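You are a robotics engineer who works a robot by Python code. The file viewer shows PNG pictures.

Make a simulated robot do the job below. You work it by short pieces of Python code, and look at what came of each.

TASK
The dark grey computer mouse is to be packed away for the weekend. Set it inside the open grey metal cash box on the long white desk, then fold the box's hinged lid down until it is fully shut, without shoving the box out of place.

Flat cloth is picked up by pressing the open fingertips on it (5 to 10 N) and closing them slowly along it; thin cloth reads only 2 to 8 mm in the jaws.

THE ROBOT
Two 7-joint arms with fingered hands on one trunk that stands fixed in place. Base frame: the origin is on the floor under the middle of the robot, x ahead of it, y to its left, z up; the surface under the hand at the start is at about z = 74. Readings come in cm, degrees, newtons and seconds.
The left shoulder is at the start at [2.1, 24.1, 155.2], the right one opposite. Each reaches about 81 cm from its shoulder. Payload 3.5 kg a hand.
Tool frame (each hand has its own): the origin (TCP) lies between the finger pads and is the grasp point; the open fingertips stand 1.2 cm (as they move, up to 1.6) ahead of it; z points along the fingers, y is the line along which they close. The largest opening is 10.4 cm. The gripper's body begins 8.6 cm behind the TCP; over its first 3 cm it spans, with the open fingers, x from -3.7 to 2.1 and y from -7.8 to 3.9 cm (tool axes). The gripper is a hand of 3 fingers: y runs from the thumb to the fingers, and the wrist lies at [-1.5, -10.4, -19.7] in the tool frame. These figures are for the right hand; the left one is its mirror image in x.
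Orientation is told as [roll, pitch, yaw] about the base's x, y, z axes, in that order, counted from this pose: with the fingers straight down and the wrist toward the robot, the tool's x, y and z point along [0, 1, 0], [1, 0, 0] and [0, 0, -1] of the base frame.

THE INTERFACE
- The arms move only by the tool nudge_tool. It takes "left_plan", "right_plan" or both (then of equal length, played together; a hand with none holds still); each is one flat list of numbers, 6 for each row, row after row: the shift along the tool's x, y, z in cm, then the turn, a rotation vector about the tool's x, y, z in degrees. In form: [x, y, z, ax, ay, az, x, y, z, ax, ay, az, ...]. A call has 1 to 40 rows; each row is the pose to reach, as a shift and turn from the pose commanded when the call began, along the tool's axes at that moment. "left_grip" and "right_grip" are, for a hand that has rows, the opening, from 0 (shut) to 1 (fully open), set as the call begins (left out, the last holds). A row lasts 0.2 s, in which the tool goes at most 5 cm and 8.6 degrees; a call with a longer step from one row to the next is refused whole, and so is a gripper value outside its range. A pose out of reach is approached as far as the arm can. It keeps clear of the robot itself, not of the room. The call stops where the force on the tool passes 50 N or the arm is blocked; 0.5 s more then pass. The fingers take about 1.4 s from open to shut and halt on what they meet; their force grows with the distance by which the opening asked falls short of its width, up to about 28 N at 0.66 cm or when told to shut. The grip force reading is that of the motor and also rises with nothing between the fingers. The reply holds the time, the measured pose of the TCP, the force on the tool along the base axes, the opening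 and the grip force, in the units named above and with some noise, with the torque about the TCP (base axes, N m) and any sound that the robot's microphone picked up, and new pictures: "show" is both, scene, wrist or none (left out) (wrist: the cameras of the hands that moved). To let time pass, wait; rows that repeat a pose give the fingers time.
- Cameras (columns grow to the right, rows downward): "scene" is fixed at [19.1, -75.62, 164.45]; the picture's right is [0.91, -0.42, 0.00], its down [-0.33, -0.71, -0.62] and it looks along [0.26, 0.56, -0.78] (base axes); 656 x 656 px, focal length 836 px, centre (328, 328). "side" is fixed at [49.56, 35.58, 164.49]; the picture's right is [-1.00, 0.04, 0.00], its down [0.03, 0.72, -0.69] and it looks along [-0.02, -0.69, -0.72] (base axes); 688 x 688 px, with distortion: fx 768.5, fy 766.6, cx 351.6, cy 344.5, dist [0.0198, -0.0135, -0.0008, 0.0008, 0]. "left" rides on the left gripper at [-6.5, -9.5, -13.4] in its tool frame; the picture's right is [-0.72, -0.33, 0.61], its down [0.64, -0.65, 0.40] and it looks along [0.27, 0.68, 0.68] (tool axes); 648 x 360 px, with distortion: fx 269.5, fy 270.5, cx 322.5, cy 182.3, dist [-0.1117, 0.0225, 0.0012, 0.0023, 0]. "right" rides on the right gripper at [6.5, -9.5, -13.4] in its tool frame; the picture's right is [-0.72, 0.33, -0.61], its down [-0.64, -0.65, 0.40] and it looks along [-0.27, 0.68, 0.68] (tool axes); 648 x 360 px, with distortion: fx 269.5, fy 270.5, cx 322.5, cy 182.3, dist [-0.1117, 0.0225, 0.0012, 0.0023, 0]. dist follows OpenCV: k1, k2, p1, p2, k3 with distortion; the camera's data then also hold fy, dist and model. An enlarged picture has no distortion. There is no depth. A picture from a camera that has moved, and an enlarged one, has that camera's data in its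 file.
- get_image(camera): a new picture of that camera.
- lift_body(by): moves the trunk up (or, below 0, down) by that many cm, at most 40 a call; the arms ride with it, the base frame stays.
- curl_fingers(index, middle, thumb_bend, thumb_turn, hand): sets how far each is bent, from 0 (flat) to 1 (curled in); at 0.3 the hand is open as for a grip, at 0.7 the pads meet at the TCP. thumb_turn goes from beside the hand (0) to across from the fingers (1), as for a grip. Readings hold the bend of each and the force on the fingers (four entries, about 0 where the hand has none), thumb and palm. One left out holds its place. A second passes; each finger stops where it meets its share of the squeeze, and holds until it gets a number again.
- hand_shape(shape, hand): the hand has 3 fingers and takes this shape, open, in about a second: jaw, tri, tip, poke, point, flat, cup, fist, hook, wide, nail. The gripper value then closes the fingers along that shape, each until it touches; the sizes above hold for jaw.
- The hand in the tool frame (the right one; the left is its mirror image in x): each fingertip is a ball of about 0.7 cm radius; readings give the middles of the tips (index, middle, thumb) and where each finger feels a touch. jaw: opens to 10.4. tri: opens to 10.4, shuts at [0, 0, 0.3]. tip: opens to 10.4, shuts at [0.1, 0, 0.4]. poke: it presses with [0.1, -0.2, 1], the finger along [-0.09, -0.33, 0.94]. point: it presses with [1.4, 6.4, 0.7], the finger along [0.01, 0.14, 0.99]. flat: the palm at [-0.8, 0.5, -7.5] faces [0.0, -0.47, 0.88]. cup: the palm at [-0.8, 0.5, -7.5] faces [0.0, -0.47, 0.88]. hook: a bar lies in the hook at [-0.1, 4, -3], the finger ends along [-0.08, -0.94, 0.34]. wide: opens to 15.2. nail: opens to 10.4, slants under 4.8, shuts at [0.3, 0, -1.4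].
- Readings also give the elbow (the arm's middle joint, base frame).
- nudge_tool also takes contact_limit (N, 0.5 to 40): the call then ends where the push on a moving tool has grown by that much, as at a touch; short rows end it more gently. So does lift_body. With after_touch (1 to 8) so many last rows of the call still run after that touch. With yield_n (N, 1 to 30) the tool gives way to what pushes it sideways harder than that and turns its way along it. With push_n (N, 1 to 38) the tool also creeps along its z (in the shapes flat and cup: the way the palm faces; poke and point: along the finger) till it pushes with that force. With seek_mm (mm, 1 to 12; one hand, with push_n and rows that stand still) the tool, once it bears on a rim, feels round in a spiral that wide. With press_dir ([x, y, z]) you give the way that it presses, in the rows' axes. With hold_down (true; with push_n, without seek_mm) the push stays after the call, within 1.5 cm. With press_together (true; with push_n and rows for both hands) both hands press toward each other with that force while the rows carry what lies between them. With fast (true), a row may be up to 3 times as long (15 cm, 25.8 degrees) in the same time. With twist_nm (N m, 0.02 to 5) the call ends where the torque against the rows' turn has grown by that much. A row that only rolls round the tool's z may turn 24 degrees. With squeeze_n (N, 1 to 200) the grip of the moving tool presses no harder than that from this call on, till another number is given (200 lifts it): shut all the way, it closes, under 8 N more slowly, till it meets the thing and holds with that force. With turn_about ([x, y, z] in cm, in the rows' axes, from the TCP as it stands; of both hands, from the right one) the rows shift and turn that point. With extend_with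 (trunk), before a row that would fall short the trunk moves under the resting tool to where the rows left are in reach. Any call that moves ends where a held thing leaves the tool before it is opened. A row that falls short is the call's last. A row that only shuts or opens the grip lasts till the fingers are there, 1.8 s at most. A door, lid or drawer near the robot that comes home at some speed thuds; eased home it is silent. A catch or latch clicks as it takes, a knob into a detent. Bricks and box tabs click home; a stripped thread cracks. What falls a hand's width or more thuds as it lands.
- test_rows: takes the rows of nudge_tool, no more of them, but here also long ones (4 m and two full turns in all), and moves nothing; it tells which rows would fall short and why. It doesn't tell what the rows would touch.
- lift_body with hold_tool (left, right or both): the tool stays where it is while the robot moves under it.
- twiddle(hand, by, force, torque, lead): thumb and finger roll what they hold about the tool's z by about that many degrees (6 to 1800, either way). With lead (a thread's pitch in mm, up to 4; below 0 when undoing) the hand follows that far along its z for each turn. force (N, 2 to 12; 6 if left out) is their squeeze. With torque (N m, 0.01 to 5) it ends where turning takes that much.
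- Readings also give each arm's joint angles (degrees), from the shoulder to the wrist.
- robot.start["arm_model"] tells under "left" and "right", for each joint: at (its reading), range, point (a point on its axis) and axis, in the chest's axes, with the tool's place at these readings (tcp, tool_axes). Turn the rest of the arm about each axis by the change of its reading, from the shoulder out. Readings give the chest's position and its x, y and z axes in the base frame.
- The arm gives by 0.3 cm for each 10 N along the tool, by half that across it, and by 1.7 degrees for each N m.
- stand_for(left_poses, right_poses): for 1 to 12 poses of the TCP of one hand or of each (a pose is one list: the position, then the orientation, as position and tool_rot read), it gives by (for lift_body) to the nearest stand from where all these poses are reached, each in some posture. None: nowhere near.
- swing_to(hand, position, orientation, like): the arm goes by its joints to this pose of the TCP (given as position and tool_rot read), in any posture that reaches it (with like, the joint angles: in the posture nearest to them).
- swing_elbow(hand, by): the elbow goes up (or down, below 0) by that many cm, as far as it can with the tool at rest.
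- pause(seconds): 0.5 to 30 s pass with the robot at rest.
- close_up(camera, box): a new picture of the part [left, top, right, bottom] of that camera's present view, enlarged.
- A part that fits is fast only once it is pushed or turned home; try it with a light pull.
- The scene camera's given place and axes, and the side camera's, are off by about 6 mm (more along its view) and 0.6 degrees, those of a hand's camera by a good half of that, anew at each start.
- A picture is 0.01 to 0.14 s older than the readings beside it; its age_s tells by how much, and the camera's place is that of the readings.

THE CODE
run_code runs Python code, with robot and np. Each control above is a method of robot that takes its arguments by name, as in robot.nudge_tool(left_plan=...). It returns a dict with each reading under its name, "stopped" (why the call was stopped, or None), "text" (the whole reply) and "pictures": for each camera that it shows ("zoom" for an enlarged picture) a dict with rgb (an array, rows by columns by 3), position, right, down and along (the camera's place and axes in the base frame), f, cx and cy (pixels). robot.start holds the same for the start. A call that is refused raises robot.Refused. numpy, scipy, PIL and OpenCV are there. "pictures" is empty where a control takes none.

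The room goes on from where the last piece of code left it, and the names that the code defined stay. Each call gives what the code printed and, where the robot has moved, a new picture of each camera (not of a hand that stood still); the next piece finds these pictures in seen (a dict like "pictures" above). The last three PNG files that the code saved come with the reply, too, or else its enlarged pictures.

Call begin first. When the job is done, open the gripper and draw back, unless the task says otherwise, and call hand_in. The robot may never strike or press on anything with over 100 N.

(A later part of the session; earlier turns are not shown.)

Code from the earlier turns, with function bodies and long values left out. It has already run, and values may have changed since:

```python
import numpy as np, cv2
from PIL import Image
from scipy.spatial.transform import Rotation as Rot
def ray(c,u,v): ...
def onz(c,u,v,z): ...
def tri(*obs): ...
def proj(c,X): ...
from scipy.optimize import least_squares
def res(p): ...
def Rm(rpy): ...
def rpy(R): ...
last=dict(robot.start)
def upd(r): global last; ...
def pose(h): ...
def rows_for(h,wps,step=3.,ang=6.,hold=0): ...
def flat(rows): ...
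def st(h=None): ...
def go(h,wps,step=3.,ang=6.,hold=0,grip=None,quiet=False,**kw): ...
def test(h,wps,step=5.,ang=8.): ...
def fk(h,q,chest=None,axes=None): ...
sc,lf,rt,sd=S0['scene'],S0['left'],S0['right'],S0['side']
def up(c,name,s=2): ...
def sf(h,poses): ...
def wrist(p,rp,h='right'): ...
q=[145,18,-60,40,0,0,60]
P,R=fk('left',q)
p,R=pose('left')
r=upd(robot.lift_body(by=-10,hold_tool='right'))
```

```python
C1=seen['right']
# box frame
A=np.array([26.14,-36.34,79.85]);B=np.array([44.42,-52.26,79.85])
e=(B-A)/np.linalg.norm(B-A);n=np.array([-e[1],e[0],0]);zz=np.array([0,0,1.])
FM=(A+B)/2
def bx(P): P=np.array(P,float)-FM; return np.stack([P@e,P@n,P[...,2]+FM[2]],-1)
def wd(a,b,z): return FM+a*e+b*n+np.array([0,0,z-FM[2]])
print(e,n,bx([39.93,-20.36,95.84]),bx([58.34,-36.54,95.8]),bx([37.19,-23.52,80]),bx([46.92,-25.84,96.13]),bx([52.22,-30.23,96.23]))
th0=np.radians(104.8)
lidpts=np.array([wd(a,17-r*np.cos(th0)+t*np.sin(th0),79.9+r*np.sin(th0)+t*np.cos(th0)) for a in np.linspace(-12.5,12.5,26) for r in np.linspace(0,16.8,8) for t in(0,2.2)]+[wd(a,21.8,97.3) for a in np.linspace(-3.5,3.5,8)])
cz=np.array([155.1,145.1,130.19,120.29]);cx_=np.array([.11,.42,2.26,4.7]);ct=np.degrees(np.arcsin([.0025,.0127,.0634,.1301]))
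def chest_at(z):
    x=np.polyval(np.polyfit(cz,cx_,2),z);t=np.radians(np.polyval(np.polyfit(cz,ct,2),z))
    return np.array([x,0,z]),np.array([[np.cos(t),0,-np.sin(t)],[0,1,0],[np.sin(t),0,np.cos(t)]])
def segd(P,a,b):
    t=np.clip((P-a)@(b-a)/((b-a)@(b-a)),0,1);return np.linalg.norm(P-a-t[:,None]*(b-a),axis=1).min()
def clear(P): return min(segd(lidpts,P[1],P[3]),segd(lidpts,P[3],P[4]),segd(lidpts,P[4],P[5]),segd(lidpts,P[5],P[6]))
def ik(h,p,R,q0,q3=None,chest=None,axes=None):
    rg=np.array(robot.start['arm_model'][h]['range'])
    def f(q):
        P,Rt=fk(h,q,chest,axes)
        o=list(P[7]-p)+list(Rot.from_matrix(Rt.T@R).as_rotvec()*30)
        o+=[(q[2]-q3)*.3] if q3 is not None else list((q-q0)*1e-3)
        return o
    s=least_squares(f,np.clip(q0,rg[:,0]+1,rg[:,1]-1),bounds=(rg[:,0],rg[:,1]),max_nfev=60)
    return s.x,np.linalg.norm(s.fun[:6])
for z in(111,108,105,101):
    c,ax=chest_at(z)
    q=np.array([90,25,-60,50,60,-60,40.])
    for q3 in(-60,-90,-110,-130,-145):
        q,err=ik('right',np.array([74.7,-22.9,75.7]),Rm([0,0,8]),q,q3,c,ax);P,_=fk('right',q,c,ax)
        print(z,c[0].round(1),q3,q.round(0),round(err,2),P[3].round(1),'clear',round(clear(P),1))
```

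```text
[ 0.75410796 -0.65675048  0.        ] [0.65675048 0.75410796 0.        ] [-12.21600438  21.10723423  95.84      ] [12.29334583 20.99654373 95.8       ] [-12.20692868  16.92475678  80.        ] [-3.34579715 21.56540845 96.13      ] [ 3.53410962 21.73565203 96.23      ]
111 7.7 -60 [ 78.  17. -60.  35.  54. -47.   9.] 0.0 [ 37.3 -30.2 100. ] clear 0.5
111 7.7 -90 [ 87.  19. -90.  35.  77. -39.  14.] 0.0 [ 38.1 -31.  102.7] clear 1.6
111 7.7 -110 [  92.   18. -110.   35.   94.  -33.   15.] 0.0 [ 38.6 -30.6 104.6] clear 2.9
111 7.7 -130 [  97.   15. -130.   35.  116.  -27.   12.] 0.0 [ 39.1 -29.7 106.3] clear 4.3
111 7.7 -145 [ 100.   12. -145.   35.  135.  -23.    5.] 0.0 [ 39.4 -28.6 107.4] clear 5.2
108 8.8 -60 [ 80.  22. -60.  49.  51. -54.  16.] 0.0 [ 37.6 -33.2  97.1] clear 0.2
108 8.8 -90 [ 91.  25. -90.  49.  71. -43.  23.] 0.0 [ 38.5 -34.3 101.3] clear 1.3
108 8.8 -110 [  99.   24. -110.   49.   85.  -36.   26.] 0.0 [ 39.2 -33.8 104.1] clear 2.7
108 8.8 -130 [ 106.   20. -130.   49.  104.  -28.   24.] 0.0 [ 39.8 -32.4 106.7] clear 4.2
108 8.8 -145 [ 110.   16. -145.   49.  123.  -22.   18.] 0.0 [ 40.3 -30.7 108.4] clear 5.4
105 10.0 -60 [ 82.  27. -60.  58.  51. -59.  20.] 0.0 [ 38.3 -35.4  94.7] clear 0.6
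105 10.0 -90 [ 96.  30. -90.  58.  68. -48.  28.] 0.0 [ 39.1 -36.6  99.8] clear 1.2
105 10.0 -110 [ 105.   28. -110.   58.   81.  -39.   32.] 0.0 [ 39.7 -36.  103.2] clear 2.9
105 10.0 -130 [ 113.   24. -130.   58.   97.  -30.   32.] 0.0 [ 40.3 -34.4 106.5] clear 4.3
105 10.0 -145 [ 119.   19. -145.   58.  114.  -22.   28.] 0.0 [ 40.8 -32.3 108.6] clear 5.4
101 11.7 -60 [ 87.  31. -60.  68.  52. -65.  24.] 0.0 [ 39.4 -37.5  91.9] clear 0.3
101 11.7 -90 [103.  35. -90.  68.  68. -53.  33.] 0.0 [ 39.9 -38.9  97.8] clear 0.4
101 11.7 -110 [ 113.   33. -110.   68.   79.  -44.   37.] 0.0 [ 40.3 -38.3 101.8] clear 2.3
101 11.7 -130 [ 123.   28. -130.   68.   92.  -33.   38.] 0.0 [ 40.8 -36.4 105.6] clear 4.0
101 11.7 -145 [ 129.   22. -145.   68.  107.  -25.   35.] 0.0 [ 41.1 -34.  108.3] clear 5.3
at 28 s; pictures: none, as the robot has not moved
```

```python
for z in(111,108,105):
  c,ax=chest_at(z)
  for yaw,pitch in((8,0),(-5,0),(8,8)):
    q=np.array([70,0,0,50,0,-60,0.])
    for q3 in(0,30,60,90,110,130,145):
        q,err=ik('right',np.array([74.7,-22.9,75.7]),Rm([0,pitch,yaw]),q,q3,c,ax);P,_=fk('right',q,c,ax)
        if q3>=60:print(z,yaw,pitch,q3,q.round(0),round(err,2),P[3].round(1),'clear',round(clear(P),1))
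```

```text
111 8 0 60 [ 78. -13.  60.  35. -38. -52. -33.] 0.0 [ 37.6 -19.8  99.8] clear 2.6
111 8 0 90 [ 87. -15.  90.  35. -60. -45. -41.] 0.0 [ 38.4 -19.  102.6] clear 5.5
111 8 0 110 [ 92. -14. 110.  35. -76. -39. -45.] 0.0 [ 38.9 -19.3 104.6] clear 7.0
111 8 0 130 [ 97. -11. 130.  35. -94. -33. -46.] 0.0 [ 39.4 -20.3 106.3] clear 7.5
111 8 0 145 [ 100.   -8.  145.   35. -110.  -28.  -44.] 0.0 [ 39.6 -21.5 107.3] clear 7.5
111 -5 0 60 [ 77. -17.  60.  39. -49. -49. -16.] 0.0 [ 37.1 -17.7  99.5] clear 2.8
111 -5 0 90 [ 87. -19.  90.  39. -70. -40. -23.] 0.0 [ 38.  -16.9 102.7] clear 6.1
111 -5 0 110 [ 93. -18. 110.  39. -87. -34. -25.] 0.0 [ 38.6 -17.2 104.9] clear 8.1
111 -5 0 130 [  98.  -15.  130.   39. -106.  -27.  -24.] 0.0 [ 39.1 -18.4 106.8] clear 8.7
111 -5 0 145 [ 102.  -12.  145.   39. -125.  -23.  -19.] 0.0 [ 39.5 -19.6 108. ] clear 8.8
111 8 8 60 [ 86.  -3.  60.  11. -50. -50. -18.] 0.98 [ 39.  -24.8 103.4] clear 3.8
111 8 8 90 [ 88.  -4.  90.  11. -78. -48. -20.] 0.98 [ 39.  -24.8 103.4] clear 4.7
111 8 8 110 [ 90.  -4. 110.  11. -98. -46. -20.] 0.98 [ 39.  -24.7 103.4] clear 5.2
111 8 8 130 [  92.   -3.  130.   11. -119.  -44.  -19.] 0.98 [ 39.  -24.7 103.4] clear 5.6
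111 8 8 145 [  93.   -2.  145.   11. -134.  -42.  -18.] 0.98 [ 39.  -24.7 103.4] clear 5.8
108 8 0 60 [ 80. -19.  60.  49. -37. -59. -38.] 0.0 [ 38.1 -16.8  96.8] clear 1.4
108 8 0 90 [ 91. -21.  90.  49. -57. -51. -48.] 0.0 [ 39.1 -15.7 101.1] clear 5.4
108 8 0 110 [ 99. -20. 110.  49. -71. -43. -53.] 0.0 [ 39.8 -16.2 104.1] clear 7.9
108 8 0 130 [106. -16. 130.  49. -86. -35. -55.] 0.0 [ 40.3 -17.7 106.8] clear 8.4
108 8 0 145 [ 110.  -12.  145.   49. -101.  -29.  -55.] 0.0 [ 40.7 -19.4 108.5] clear 8.3
108 -5 0 60 [ 79. -22.  60.  51. -47. -55. -22.] 0.0 [ 37.5 -15.   96.7] clear 3.0
108 -5 0 90 [ 91. -23.  90.  47. -68. -45. -28.] 0.59 [ 38.9 -14.9 101.2] clear 5.9
108 -5 0 110 [ 99. -23. 110.  50. -81. -37. -33.] 0.24 [ 39.4 -14.7 104.2] clear 8.4
108 -5 0 130 [107. -20. 130.  51. -96. -29. -35.] 0.0 [ 39.9 -15.9 107.1] clear 9.6
108 -5 0 145 [ 111.  -15.  145.   51. -113.  -22.  -31.] 0.0 [ 40.3 -17.7 108.9] clear 9.6
108 8 8 60 [ 86. -10.  60.  27. -47. -60. -25.] 0.0 [ 39.9 -21.2  99.9] clear 3.2
108 8 8 90 [ 93. -12.  90.  27. -73. -54. -30.] 0.0 [ 40.3 -20.7 101.9] clear 5.4
108 8 8 110 [ 97. -11. 110.  27. -91. -49. -31.] 0.0 [ 40.6 -20.9 103.2] clear 6.8
108 8 8 130 [ 101.   -9.  130.   27. -112.  -44.  -29.] 0.0 [ 40.8 -21.6 104.4] clear 7.4
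108 8 8 145 [ 104.   -6.  145.   27. -128.  -41.  -26.] 0.0 [ 40.9 -22.4 105.1] clear 7.6
105 8 0 60 [ 82. -23.  60.  58. -38. -66. -41.] 0.0 [ 38.9 -14.7  94.4] clear 3.4
105 8 0 90 [ 96. -23.  90.  53. -58. -55. -49.] 0.93 [ 40.4 -14.9  99.7] clear 5.0
105 8 0 110 [105. -23. 110.  56. -70. -47. -55.] 0.49 [ 40.7 -14.7 103.1] clear 7.9
105 8 0 130 [113. -20. 130.  58. -83. -38. -60.] 0.0 [ 41.  -15.8 106.6] clear 8.9
105 8 0 145 [119. -15. 145.  58. -96. -30. -61.] 0.0 [ 41.3 -17.9 108.7] clear 8.8
105 -5 0 60 [ 83. -23.  59.  55. -47. -61. -23.] 1.04 [ 39.  -14.5  94.7] clear 3.6
105 -5 0 90 [ 96. -23.  90.  49. -69. -50. -28.] 2.0 [ 40.4 -14.9  99.8] clear 5.2
105 -5 0 110 [105. -23. 111.  52. -83. -42. -33.] 1.6 [ 40.7 -14.7 103. ] clear 7.8
105 -5 0 130 [114. -23. 130.  59. -92. -31. -41.] 0.19 [ 40.5 -14.3 106.7] clear 10.1
105 -5 0 145 [ 119.  -18.  145.   60. -106.  -23.  -39.] 0.0 [ 40.8 -16.2 109. ] clear 10.0
105 8 8 60 [ 88. -17.  60.  43. -46. -68. -32.] 0.0 [ 40.5 -17.8  96.6] clear 1.1
105 8 8 90 [ 98. -19.  90.  43. -69. -59. -38.] 0.0 [ 41.  -16.8 100.4] clear 5.0
105 8 8 110 [105. -18. 110.  43. -86. -52. -40.] 0.0 [ 41.4 -17.2 103. ] clear 7.3
105 8 8 130 [ 111.  -15.  130.   43. -104.  -44.  -39.] 0.0 [ 41.7 -18.5 105.3] clear 9.2
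105 8 8 145 [ 115.  -11.  145.   43. -121.  -39.  -36.] 0.0 [ 41.9 -20.  106.8] clear 9.6
at 28 s; pictures: none, as the robot has not moved
```

```python
print('monitor corner',tri((rt,417,97),(sd,36,209)))
print('laptop screen top corner',tri((rt,371,18),(C1,373,106)))
print('stand top',tri((sd,190,238),(C1,383,325)))
q0=np.array(last['right_joint angles'])
tp=np.array([66,-22,108.]);tR=Rm([0,0,5])
q1,err=ik('right',tp,tR,np.array([120,-15,135,70,-90,-50,-50.]),138);print(q1.round(0),err)
for s in np.linspace(0,1,11):
    P,R=fk('right',q0+(q1-q0)*s);print(round(s,1),P[3].round(0),P[5].round(0),P[7].round(0),rpy(R).round(0),round(clear(P),1))
```

```text
monitor corner (array([ 89.36, -51.71, 101.61]), [0.15, 0.15])
laptop screen top corner (array([ 94.93, -27.66, 104.91]), [0.58, 0.58])
stand top (array([ 70.43, -56.93,  91.78]), [0.39, 0.39])
[ 132.  -23.  139.   72. -104.  -45.  -49.] 0.6950371338000932
0.0 [ 32. -38. 112.] [ 48. -29. 134.] [ 58. -27. 114.] [-0.  0.  5.] 24.5
0.1 [ 34. -37. 115.] [ 45. -34. 141.] [ 62. -32. 126.] [  6. -21.  -4.] 24.6
0.2 [ 35. -35. 117.] [ 41. -40. 144.] [ 62. -39. 135.] [ 18. -36. -20.] 25.2
0.3 [ 36. -33. 120.] [ 39. -45. 145.] [ 60. -48. 139.] [ 32. -40. -40.] 26.3
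0.4 [ 36. -31. 122.] [ 38. -50. 143.] [ 59. -55. 137.] [ 40. -35. -54.] 27.8
0.5 [ 36. -28. 125.] [ 39. -52. 140.] [ 60. -58. 132.] [ 41. -27. -59.] 29.6
0.6 [ 36. -26. 127.] [ 42. -52. 136.] [ 61. -57. 125.] [ 36. -18. -56.] 31.4
0.7 [ 36. -23. 129.] [ 47. -49. 132.] [ 64. -51. 118.] [ 28. -11. -47.] 32.9
0.8 [ 35. -20. 131.] [ 51. -43. 130.] [ 65. -43. 113.] [ 20.  -5. -33.] 30.8
0.9 [ 33. -17. 133.] [ 55. -35. 128.] [ 66. -33. 109.] [ 11.  -2. -15.] 27.8
1.0 [ 31. -14. 134.] [ 56. -25. 128.] [ 66. -22. 108.] [1. 1. 5.] 27.7
at 28 s; pictures: none, as the robot has not moved
```

```python
tp=np.array([70,-26,107.]);tR=Rm([0,-5,5])
q=q0.copy();seq=[]
for q3 in(-20,10,40,70,100,135):
    q,err=ik('right',tp,tR,q,q3);P,_=fk('right',q);seq.append(q.copy());print(q3,q.round(0),round(err,2),P[3].round(0),round(clear(P),1))
for a,b in zip([q0]+seq[:-1],seq):
    P,R=fk('right',(a+b)/2);print(P[7].round(1),rpy(R).round(0))
print(test('right',[(tp,tR)]))
```

```text
-20 [ 74.  17. -20.  66.  27. -85.   6.] 0.0 [ 34. -32. 111.] 18.5
10 [ 73.  -0.  10.  66.  -1. -89. -13.] 0.0 [ 35. -24. 110.] 15.3
40 [ 80. -16.  40.  66. -28. -84. -31.] 0.0 [ 35. -18. 113.] 17.9
70 [ 94. -23.  70.  63. -50. -74. -43.] 0.64 [ 36. -15. 119.] 24.0
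100 [109. -23. 100.  60. -71. -61. -50.] 1.05 [ 35. -15. 125.] 26.7
135 [126. -18. 135.  66. -96. -42. -55.] 0.0 [ 33. -17. 132.] 26.2
[ 64.7 -26.3 111.5] [ 2. -3.  5.]
[ 70.6 -25.9 108.5] [-1. -7.  5.]
[ 70.6 -26.7 108.4] [ 0. -7.  4.]
[ 70.4 -27.2 107.5] [ 1. -6.  4.]
[ 70.6 -27.4 107. ] [ 1. -4.  4.]
[ 70.3 -27.8 106.8] [ 1. -4.  3.]
every row is in reach
right fingertips at the last pose, as now bent (base frame): [[75.7, -24.8, 107.3], [76.0, -26.5, 107.2], [64.2, -26.4, 106.3]]
at 28 s; pictures: scene, side
```

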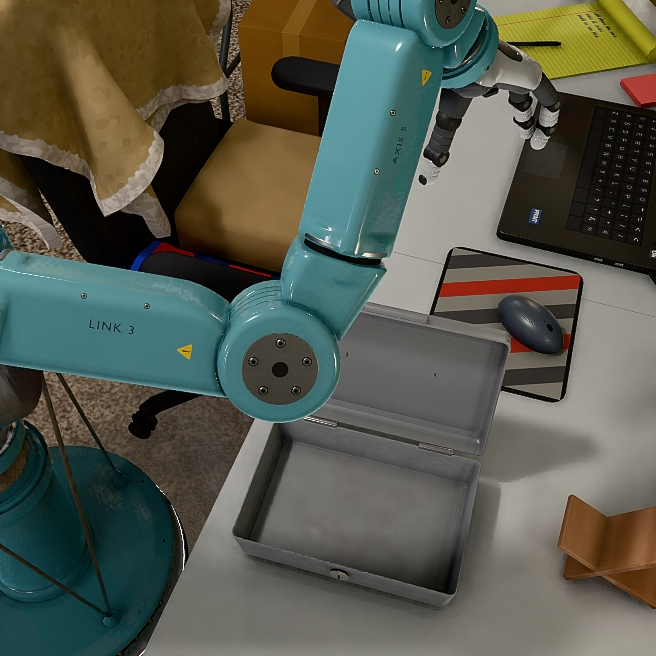

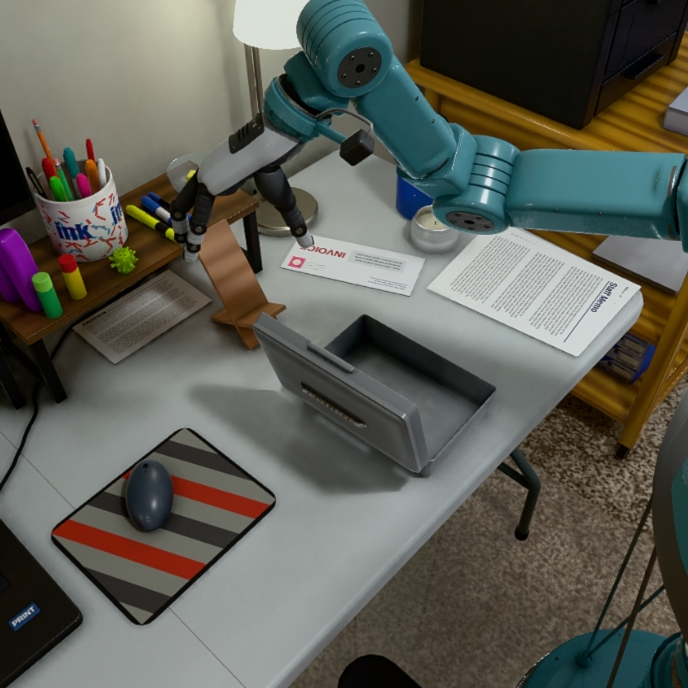

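```python
tp=np.array([72,-28,107.]);tR=Rm([0,-3,5])
r=go('right',[(tp,tR)])
def info():
    P,_=fk('right',last['right_joint angles']);st('right');print('  lid clearance',round(clear(P),1))
q=np.array(last['right_joint angles'])
for q3 in(15,55,95,135):
    q,err=ik('right',tp,tR,q,q3);print('want',q.round(0),round(err,2))
    r=upd(robot.swing_to(hand='right',position=list(map(float,tp)),orientation=list(map(float,rpy(tR))),like=list(map(float,q))));info()
    if abs(last['right_joint angles'][2]-q3)>25: break
```

```text
right p [71.9, -27.67, 107.08] rot [0.2, -3.1, 5.1] F [0.1, 0.5, -0.5] w 10.35 gf 0.0 elb [34.99, -33.28, 115.2] q [82.7, 20.5, -30.7, 52.2, 36.8, -78.2, 5.1]
  chest [4.63, 0.02, 120.21] [0.9914, 0.0, -0.1309] stopped None t 30.1
want [ 80.   1.  15.  51.  -4. -84. -16.] 0.0
right p [71.88, -27.96, 106.89] rot [-0.2, -3.1, 5.0] F [-0.5, -0.2, 0.2] w 10.35 gf 0.0 elb [36.33, -25.58, 113.33] q [79.8, 1.8, 12.2, 51.8, -2.0, -84.3, -15.0]
  chest [4.68, 0.04, 120.16] [0.9913, 0.0, -0.1317] stopped None t 32.0
  lid clearance 18.4
want [ 90. -13.  55.  51. -40. -77. -34.] 0.0
right p [71.88, -27.96, 106.92] rot [-0.2, -3.1, 5.0] F [0.2, 0.4, 0.3] w 10.35 gf 0.2 elb [36.33, -25.58, 113.33] q [79.8, 1.8, 12.2, 51.7, -1.9, -84.3, -15.0]
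  chest [4.67, 0.03, 120.16] [0.9913, 0.0, -0.1316] stopped None t 32.4
  lid clearance 18.4
at 32 s; pictures: scene, right, side
```

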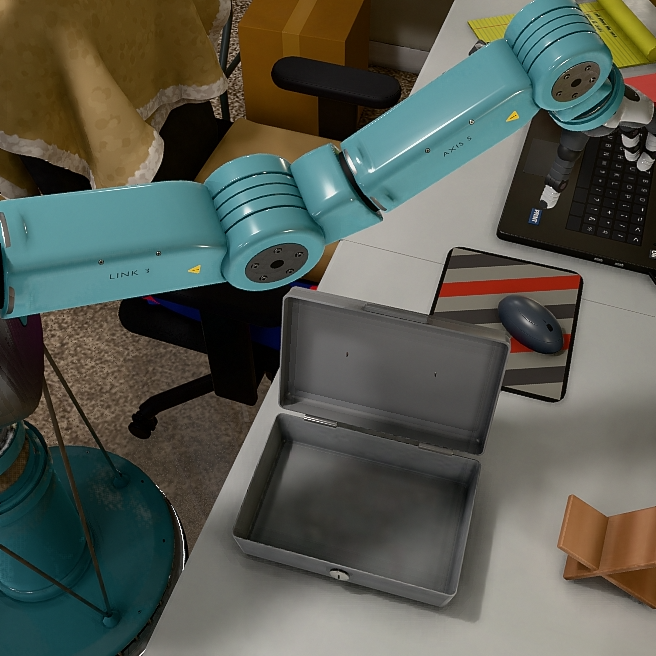

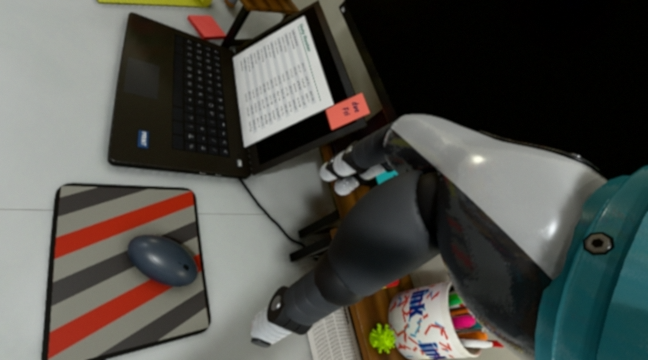

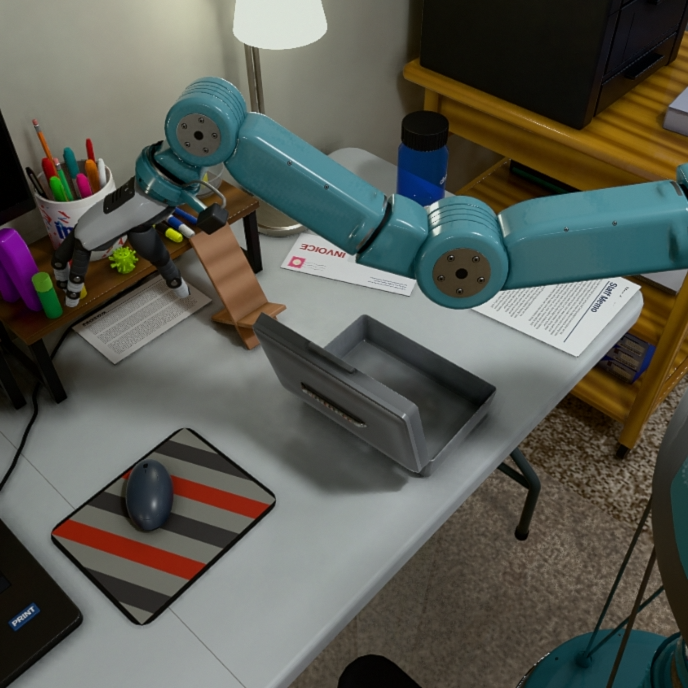

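```python
print(r['text'])
r=upd(robot.swing_elbow(hand='right',by=5));info();print(r['text'][-400:])
```

```text
t: 32.4
left_position: [37.42, 16.66, 180.57]
left_tool_rot: [150.5, -48.7, -160.6]
left_ft_force: [-0.5, 0.1, 0.0]
left_wrist_torque: [0.02, 0.02, -0.02]
left_width: 8.67
left_finger_force: 0.0
left_shape: jaw
left_bend: [0.36, 0.36, 0.37, 0.98]
left_finger forces: [0.0, 0.0, 0.0, 0.1, 0.0, 0.1]
left_fingertips: [[-0.61, 5.1, 0.37], [1.0, 5.2, 0.41], [0.04, -5.19, 0.27]]
left_joint angles: [126.1, 22.9, -28.0, 82.7, 25.5, -23.5, 10.2]
left_elbow: [30.37, 34.96, 135.62]
right_position: [71.88, -27.96, 106.92]
right_tool_rot: [-0.2, -3.1, 5.0]
right_ft_force: [0.2, 0.4, 0.3]
right_wrist_torque: [0.03, -0.02, 0.01]
right_width: 10.35
right_finger_force: 0.2
right_shape: jaw
right_bend: [0.3, 0.3, 0.3, 0.97]
right_finger forces: [0.0, 0.0, 0.1, 0.1, 0.0, 0.0]
right_fingertips: [[0.57, 5.82, 0.34], [-1.12, 5.89, 0.45], [0.08, -5.93, 0.21]]
right_joint angles: [79.8, 1.8, 12.2, 51.7, -1.9, -84.3, -15.0]
right_elbow: [36.33, -25.58, 113.33]
trunk travel left (down, up): [-29.5, 45.9]
chest position: [4.67, 0.03, 120.16]
chest axes: [[0.9913, 0.0, -0.1316], [0.0, 1.0, 0.0], [0.1316, 0.0, 0.9913]]
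right p [71.9, -27.95, 106.93] rot [-0.2, -2.9, 5.0] F [0.1, 0.9, 0.1] w 10.35 gf 0.0 elb [36.42, -18.8, 118.04] q [90.6, -14.1, 56.4, 51.5, -41.0, -76.4, -34.5]
  chest [4.8, -0.0, 120.23] [0.9914, 0.0, -0.1306] stopped None t 34.0
  lid clearance 22.1

right_finger forces: [0.1, 0.0, 0.0, 0.0, 0.1, 0.1]
right_fingertips: [[0.57, 5.82, 0.34], [-1.12, 5.89, 0.45], [0.08, -5.93, 0.21]]
right_joint angles: [90.6, -14.1, 56.4, 51.5, -41.0, -76.4, -34.5]
right_elbow: [36.42, -18.8, 118.04]
trunk travel left (down, up): [-29.5, 45.9]
chest position: [4.8, -0.0, 120.23]
chest axes: [[0.9914, 0.0, -0.1306], [0.0, 1.0, 0.0001], [0.1306, -0.0001, 0.9914]]
at 34 s; pictures: scene, side
```

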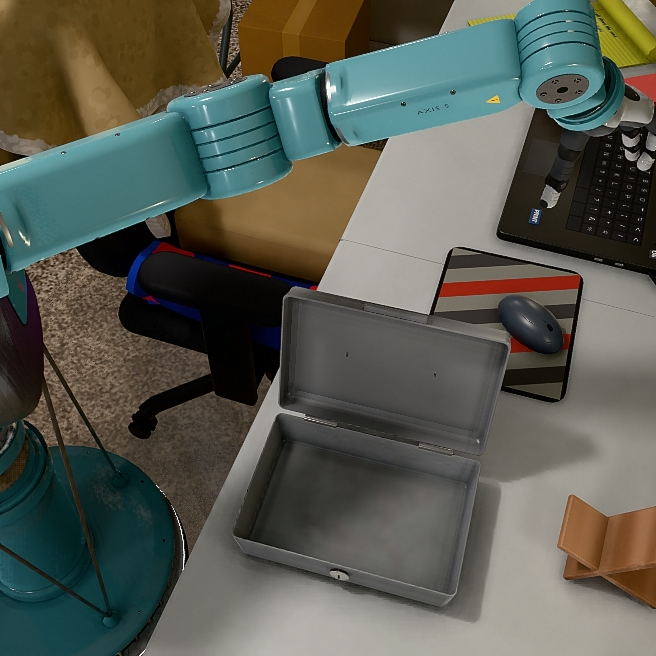

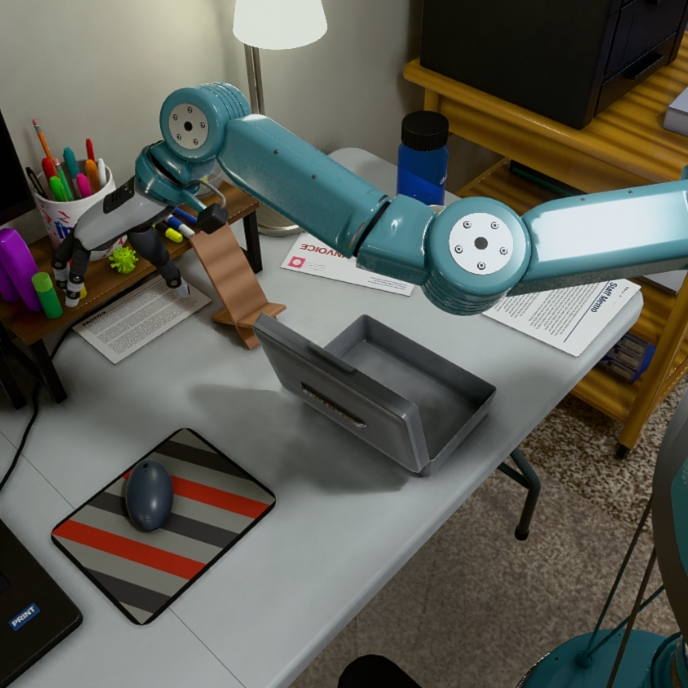

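```python
r=upd(robot.swing_elbow(hand='right',by=14));info()
r=go('right',[([73,-26,101],[0,-1,6])],step=2,quiet=True);info()
r=upd(robot.lift_body(by=-5,hold_tool='right'));info();st('left')
```

```text
right p [72.01, -28.13, 107.0] rot [-0.2, -3.1, 5.0] F [-0.3, 0.0, -0.5] w 10.35 gf 0.0 elb [34.72, -21.05, 130.86] q [124.1, -9.2, 141.0, 52.1, -113.2, -42.6, -43.6]
  chest [4.84, 0.05, 119.73] [0.991, 0.0, -0.1341] stopped None t 36.3
  lid clearance 27.1
right p [72.91, -25.85, 100.88] rot [0.3, -0.8, 5.9] F [0.1, 1.2, -0.1] w 10.35 gf 0.1 elb [35.81, -21.66, 126.7] q [116.2, -7.5, 145.8, 44.4, -119.7, -39.3, -38.1]
  chest [4.84, 0.05, 119.77] [0.991, 0.0, -0.1339] stopped None t 37.6
  lid clearance 22.4
right p [72.92, -25.88, 100.87] rot [0.3, -0.8, 5.9] F [-1.0, -0.1, -0.8] w 10.35 gf 0.1 elb [36.35, -20.87, 126.1] q [126.6, -9.4, 146.3, 52.0, -119.8, -41.3, -40.1]
  chest [6.33, -0.01, 115.22] [0.9846, 0.0, -0.1749] stopped None t 39.2
  lid clearance 22.4
left p [37.34, 16.65, 175.54] rot [150.4, -48.8, -160.4] F [0.5, -0.3, 0.2] w 8.67 gf 0.1 elb [32.55, 33.46, 130.55] q [127.6, 20.2, -22.9, 85.0, 28.0, -28.1, 3.9]
  chest [6.33, -0.01, 115.22] [0.9846, 0.0, -0.1749] stopped None t 39.2
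at 39 s; pictures: scene, right, left, side
```

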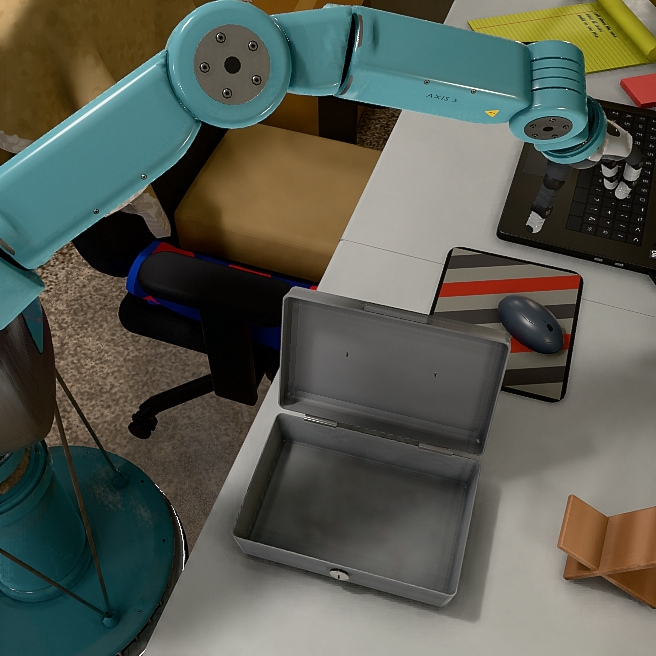

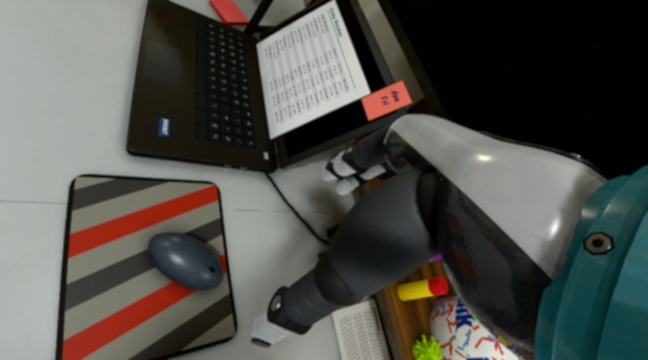

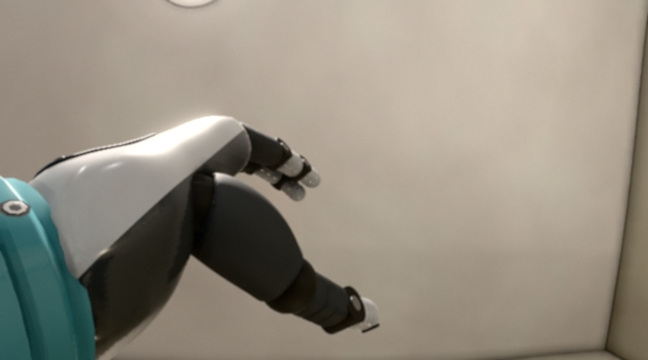

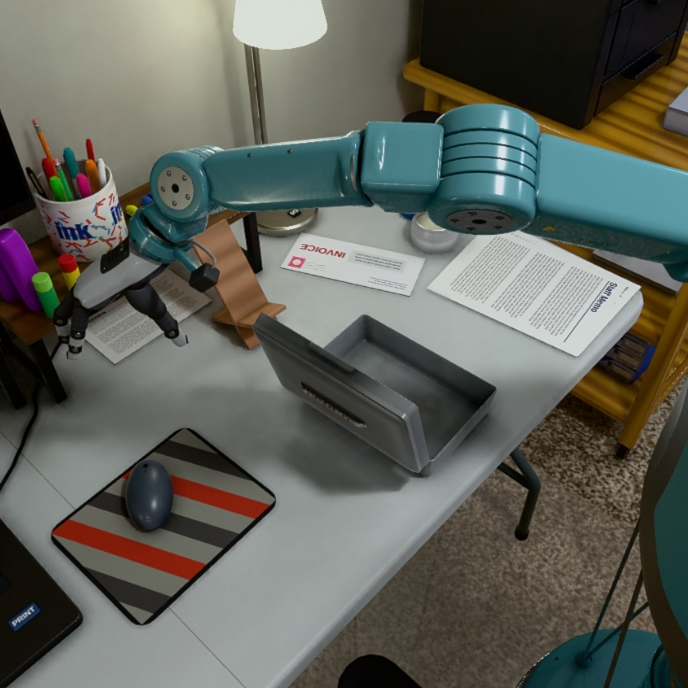

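```python
C2=seen['right']
p,R=pose('left')
print(test('left',[([35,13,182],None)]))
r=go('left',[([35,13,182],None)],step=2)
r=upd(robot.lift_body(by=-4,hold_tool='right'));info();st('left')
r=go('right',[([74.7,-22.9,92],[0,0,8])],step=2,quiet=True);info()
r=upd(robot.lift_body(by=-4,hold_tool='right'));info();st('left')
```

```text
every row is in reach
left fingertips at the last pose, as now bent (base frame): [[32.1, 11.2, 185.9], [32.1, 12.8, 186.5], [38.4, 14.1, 178.3]]
left p [34.9, 13.14, 181.97] rot [150.4, -48.8, -160.4] F [-0.1, 0.2, 0.4] w 8.67 gf 0.1 elb [28.78, 29.72, 136.36] q [141.8, 12.6, -26.7, 66.7, 29.4, -25.7, 1.0]
  chest [6.32, 0.01, 115.22] [0.9846, 0.0, -0.1748] stopped None t 40.4
right p [72.99, -25.95, 100.83] rot [0.3, -0.8, 5.9] F [0.2, -0.5, -0.3] w 10.35 gf 0.1 elb [36.1, -20.0, 125.15] q [134.6, -10.7, 145.8, 56.2, -120.5, -44.0, -40.2]
  chest [7.79, -0.04, 111.37] [0.9769, 0.0, -0.2136] stopped None t 41.8
  lid clearance 22.3
left p [35.01, 12.97, 177.92] rot [150.4, -48.8, -160.4] F [0.5, 0.7, -0.5] w 8.67 gf 0.0 elb [30.4, 28.13, 132.43] q [143.2, 10.2, -21.7, 68.5, 29.0, -29.2, -3.2]
  chest [7.79, -0.04, 111.37] [0.9769, 0.0, -0.2136] stopped None t 41.8
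right p [74.7, -22.7, 91.96] rot [0.0, -0.3, 8.1] F [1.3, 1.0, 0.3] w 10.35 gf 0.0 elb [38.44, -19.4, 119.33] q [123.0, -12.3, 146.1, 50.9, -115.8, -37.8, -41.9]
  chest [7.63, -0.06, 111.39] [0.9771, 0.0, -0.213] stopped None t 43.4
  lid clearance 16.8
right p [74.72, -22.74, 91.98] rot [0.0, -0.3, 8.1] F [-0.3, -0.4, 0.2] w 10.35 gf 0.1 elb [38.13, -18.07, 118.68] q [133.2, -14.2, 146.7, 58.4, -115.5, -39.8, -43.9]
  chest [9.36, -0.03, 107.24] [0.9661, 0.0, -0.2582] stopped None t 44.8
  lid clearance 16.8
left p [35.08, 13.06, 174.13] rot [150.4, -48.8, -160.4] F [0.1, 0.9, 0.1] w 8.67 gf 0.0 elb [31.73, 27.73, 128.7] q [146.4, 8.5, -18.4, 69.9, 28.5, -32.5, -5.6]
  chest [9.36, -0.03, 107.24] [0.9661, 0.0, -0.2582] stopped None t 44.8
at 45 s; pictures: scene, right, left, side
```

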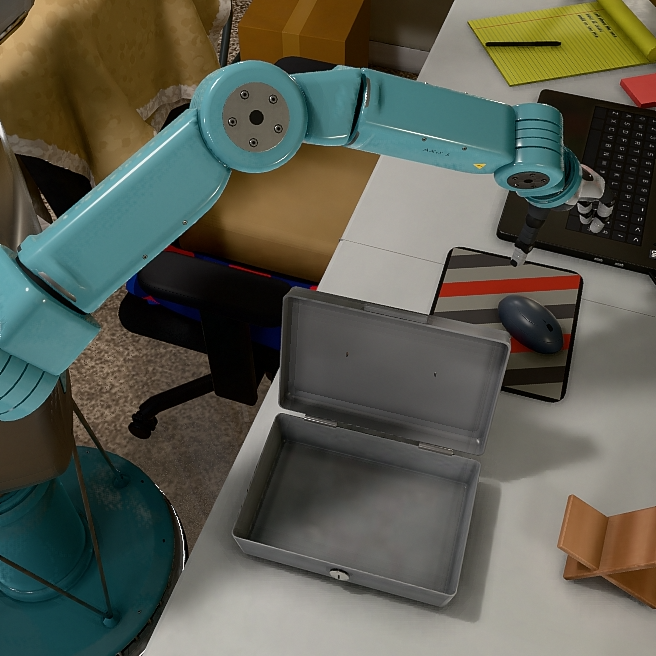

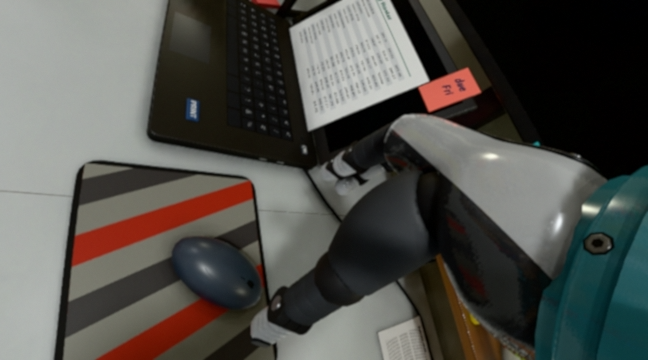

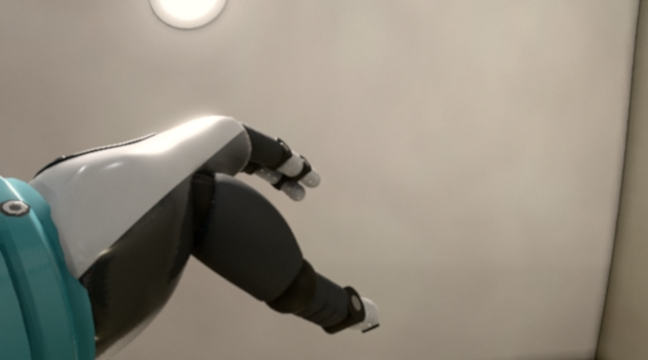

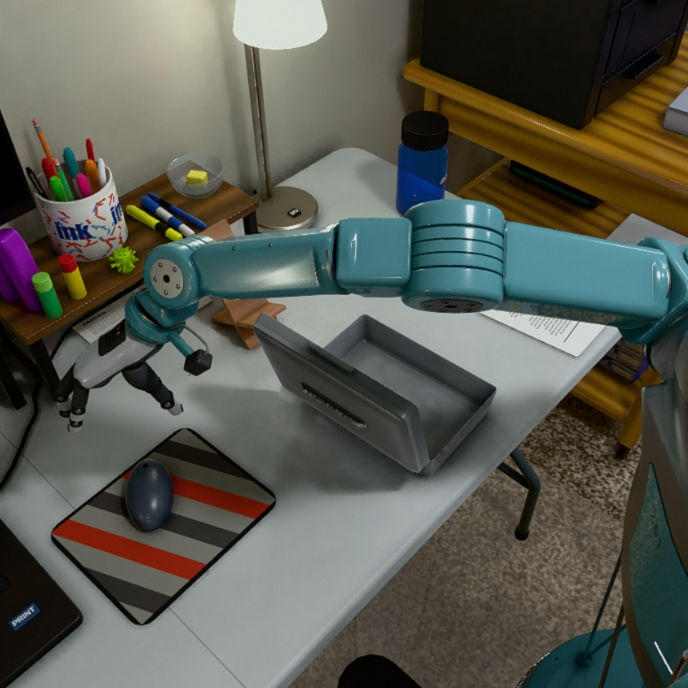

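```python
C3=seen['right']
r=go('right',[([74.7,-22.9,83],[0,0,9])],step=1.5,quiet=True,contact_limit=6,show='both');info()
C4=r['pictures']['right']
def tips(h='right'):
    p,R=pose(h);return np.array(last[h+'_fingertips'])@R.T+p
print(tips().round(2))
def overlay(c,pts,name,s=2,col=(0,255,0)):
    im=cv2.resize(c['rgb'],None,fx=s,fy=s,interpolation=cv2.INTER_CUBIC).copy()
    for u,v in proj(c,pts): cv2.circle(im,(int(round((u+.5)*s)),int(round((v+.5)*s))),2,col,-1)
    Image.fromarray(im).save(name)
mp=np.array([74.72,-22.91,75.3]);Rmz=Rot.from_euler('z',11.8,degrees=True).as_matrix()
ell=np.array([mp+Rmz@[3.2*np.cos(t),5.6*np.sin(t),0] for t in np.linspace(0,2*np.pi,25)]+[[75.16,-25.8,77.6]])
overlay(C4,np.vstack([ell,tips()]),'a.png')
zs=robot.close_up(camera='side',box=[40,370,240,570])['pictures']['zoom'];overlay(zs,np.vstack([ell,tips()]),'b.png',1)
zc=robot.close_up(camera='scene',box=[440,200,620,380])['pictures']['zoom'];overlay(zc,np.vstack([ell,tips()]),'c.png',1)
```

```text
right p [74.68, -22.85, 82.95] rot [-0.1, 0.3, 8.8] F [-0.5, -0.6, 0.1] w 10.35 gf 0.1 elb [39.94, -18.68, 113.79] q [123.6, -13.4, 147.8, 57.4, -107.1, -32.9, -52.9]
  chest [9.33, -0.03, 107.23] [0.9662, 0.0, -0.2579] stopped None t 48.8
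  lid clearance 12.0
[[ 80.34 -21.4   82.58]
 [ 80.67 -23.06  82.47]
 [ 68.81 -23.68  82.77]]
at 49 s; pictures: scene, right, side, a.png, b.png, c.png
```

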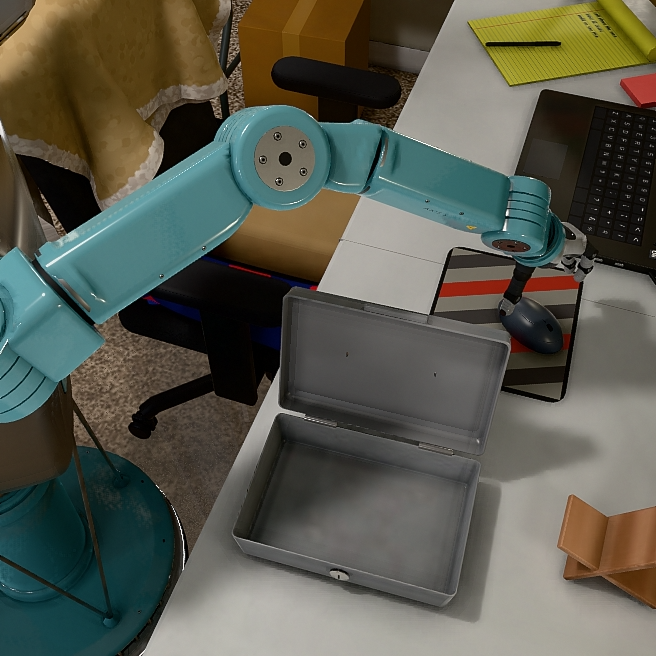

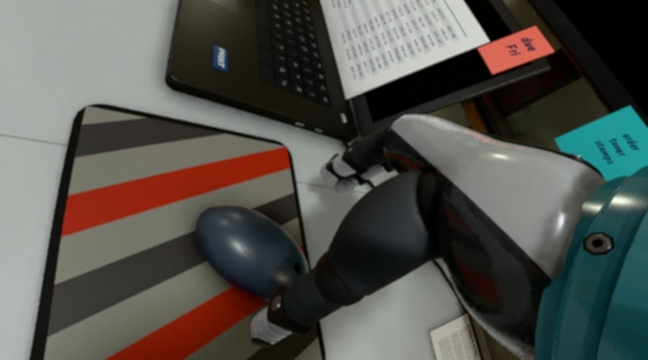

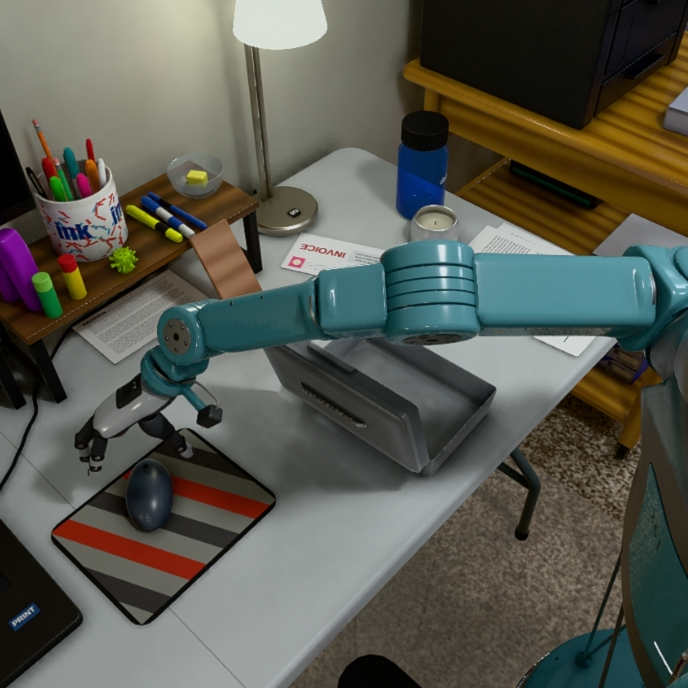

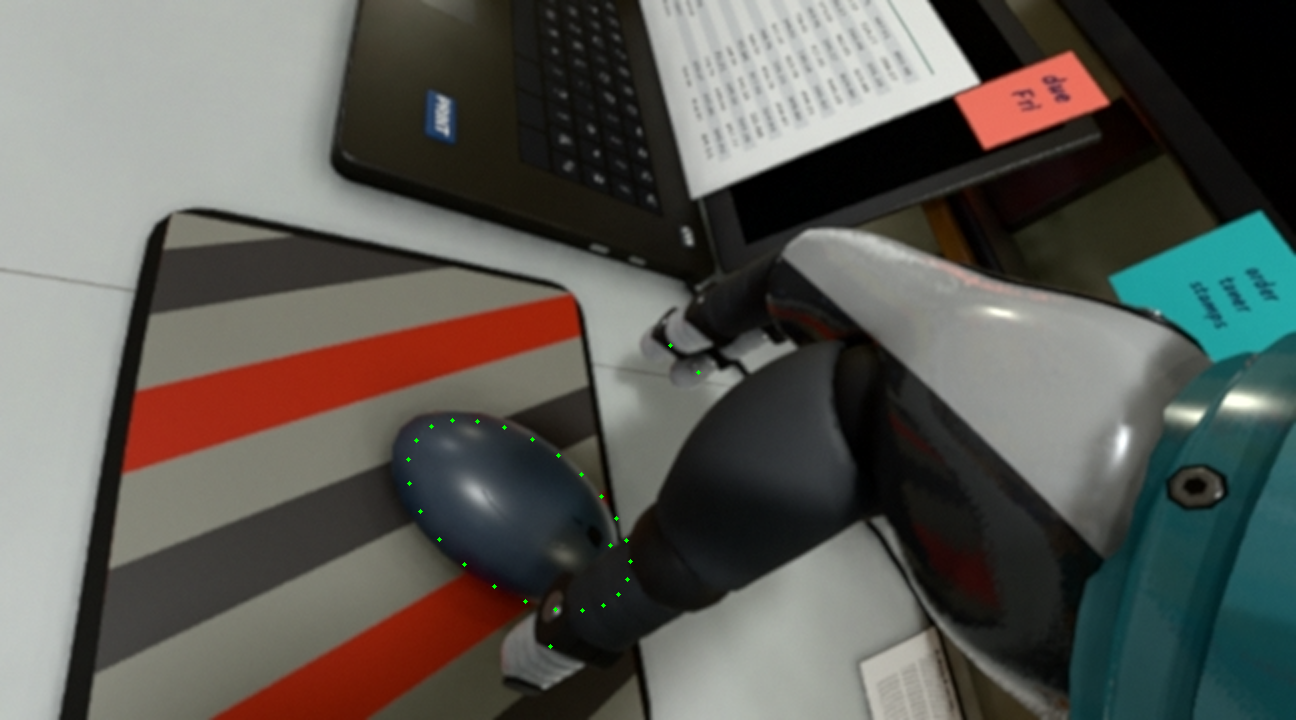

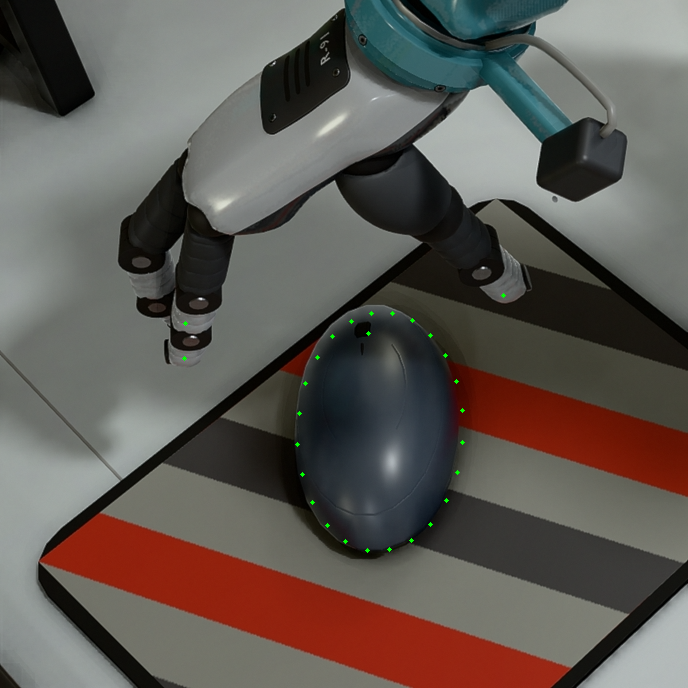

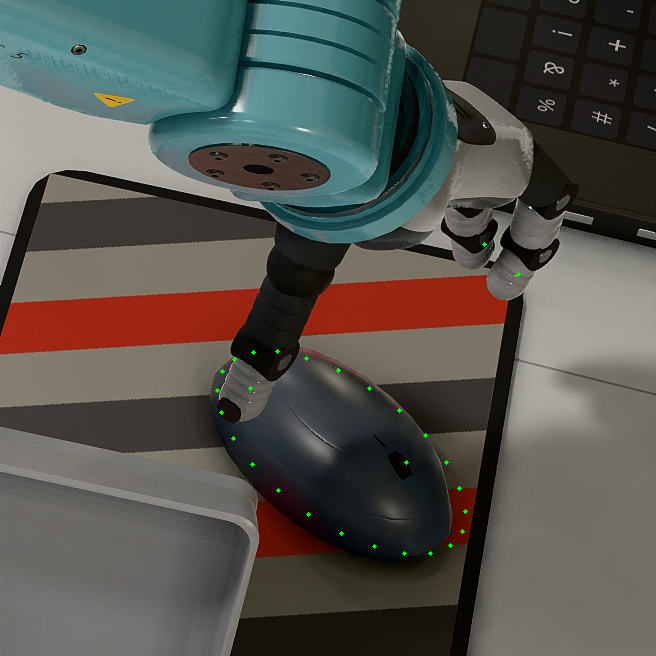

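```python
r=go('right',[([74.75,-22.5,78.5],[0,0,8])],step=1,quiet=True,contact_limit=4,show='both');info()
robot.close_up(camera='scene',box=[300,150,620,420])
robot.close_up(camera='side',box=[60,260,440,560])
```

```text
right p [74.52, -22.7, 78.39] rot [0.3, 0.0, 8.3] F [0.4, 0.0, -0.1] w 10.35 gf 0.1 elb [40.75, -18.54, 111.39] q [118.2, -13.2, 147.8, 56.0, -101.3, -29.6, -57.2]
  chest [9.33, -0.04, 107.24] [0.9662, 0.0, -0.2579] stopped None t 51.0
  lid clearance 9.8
at 51 s; pictures: scene, right, side, 161_zoom.png, 162_zoom.png
```

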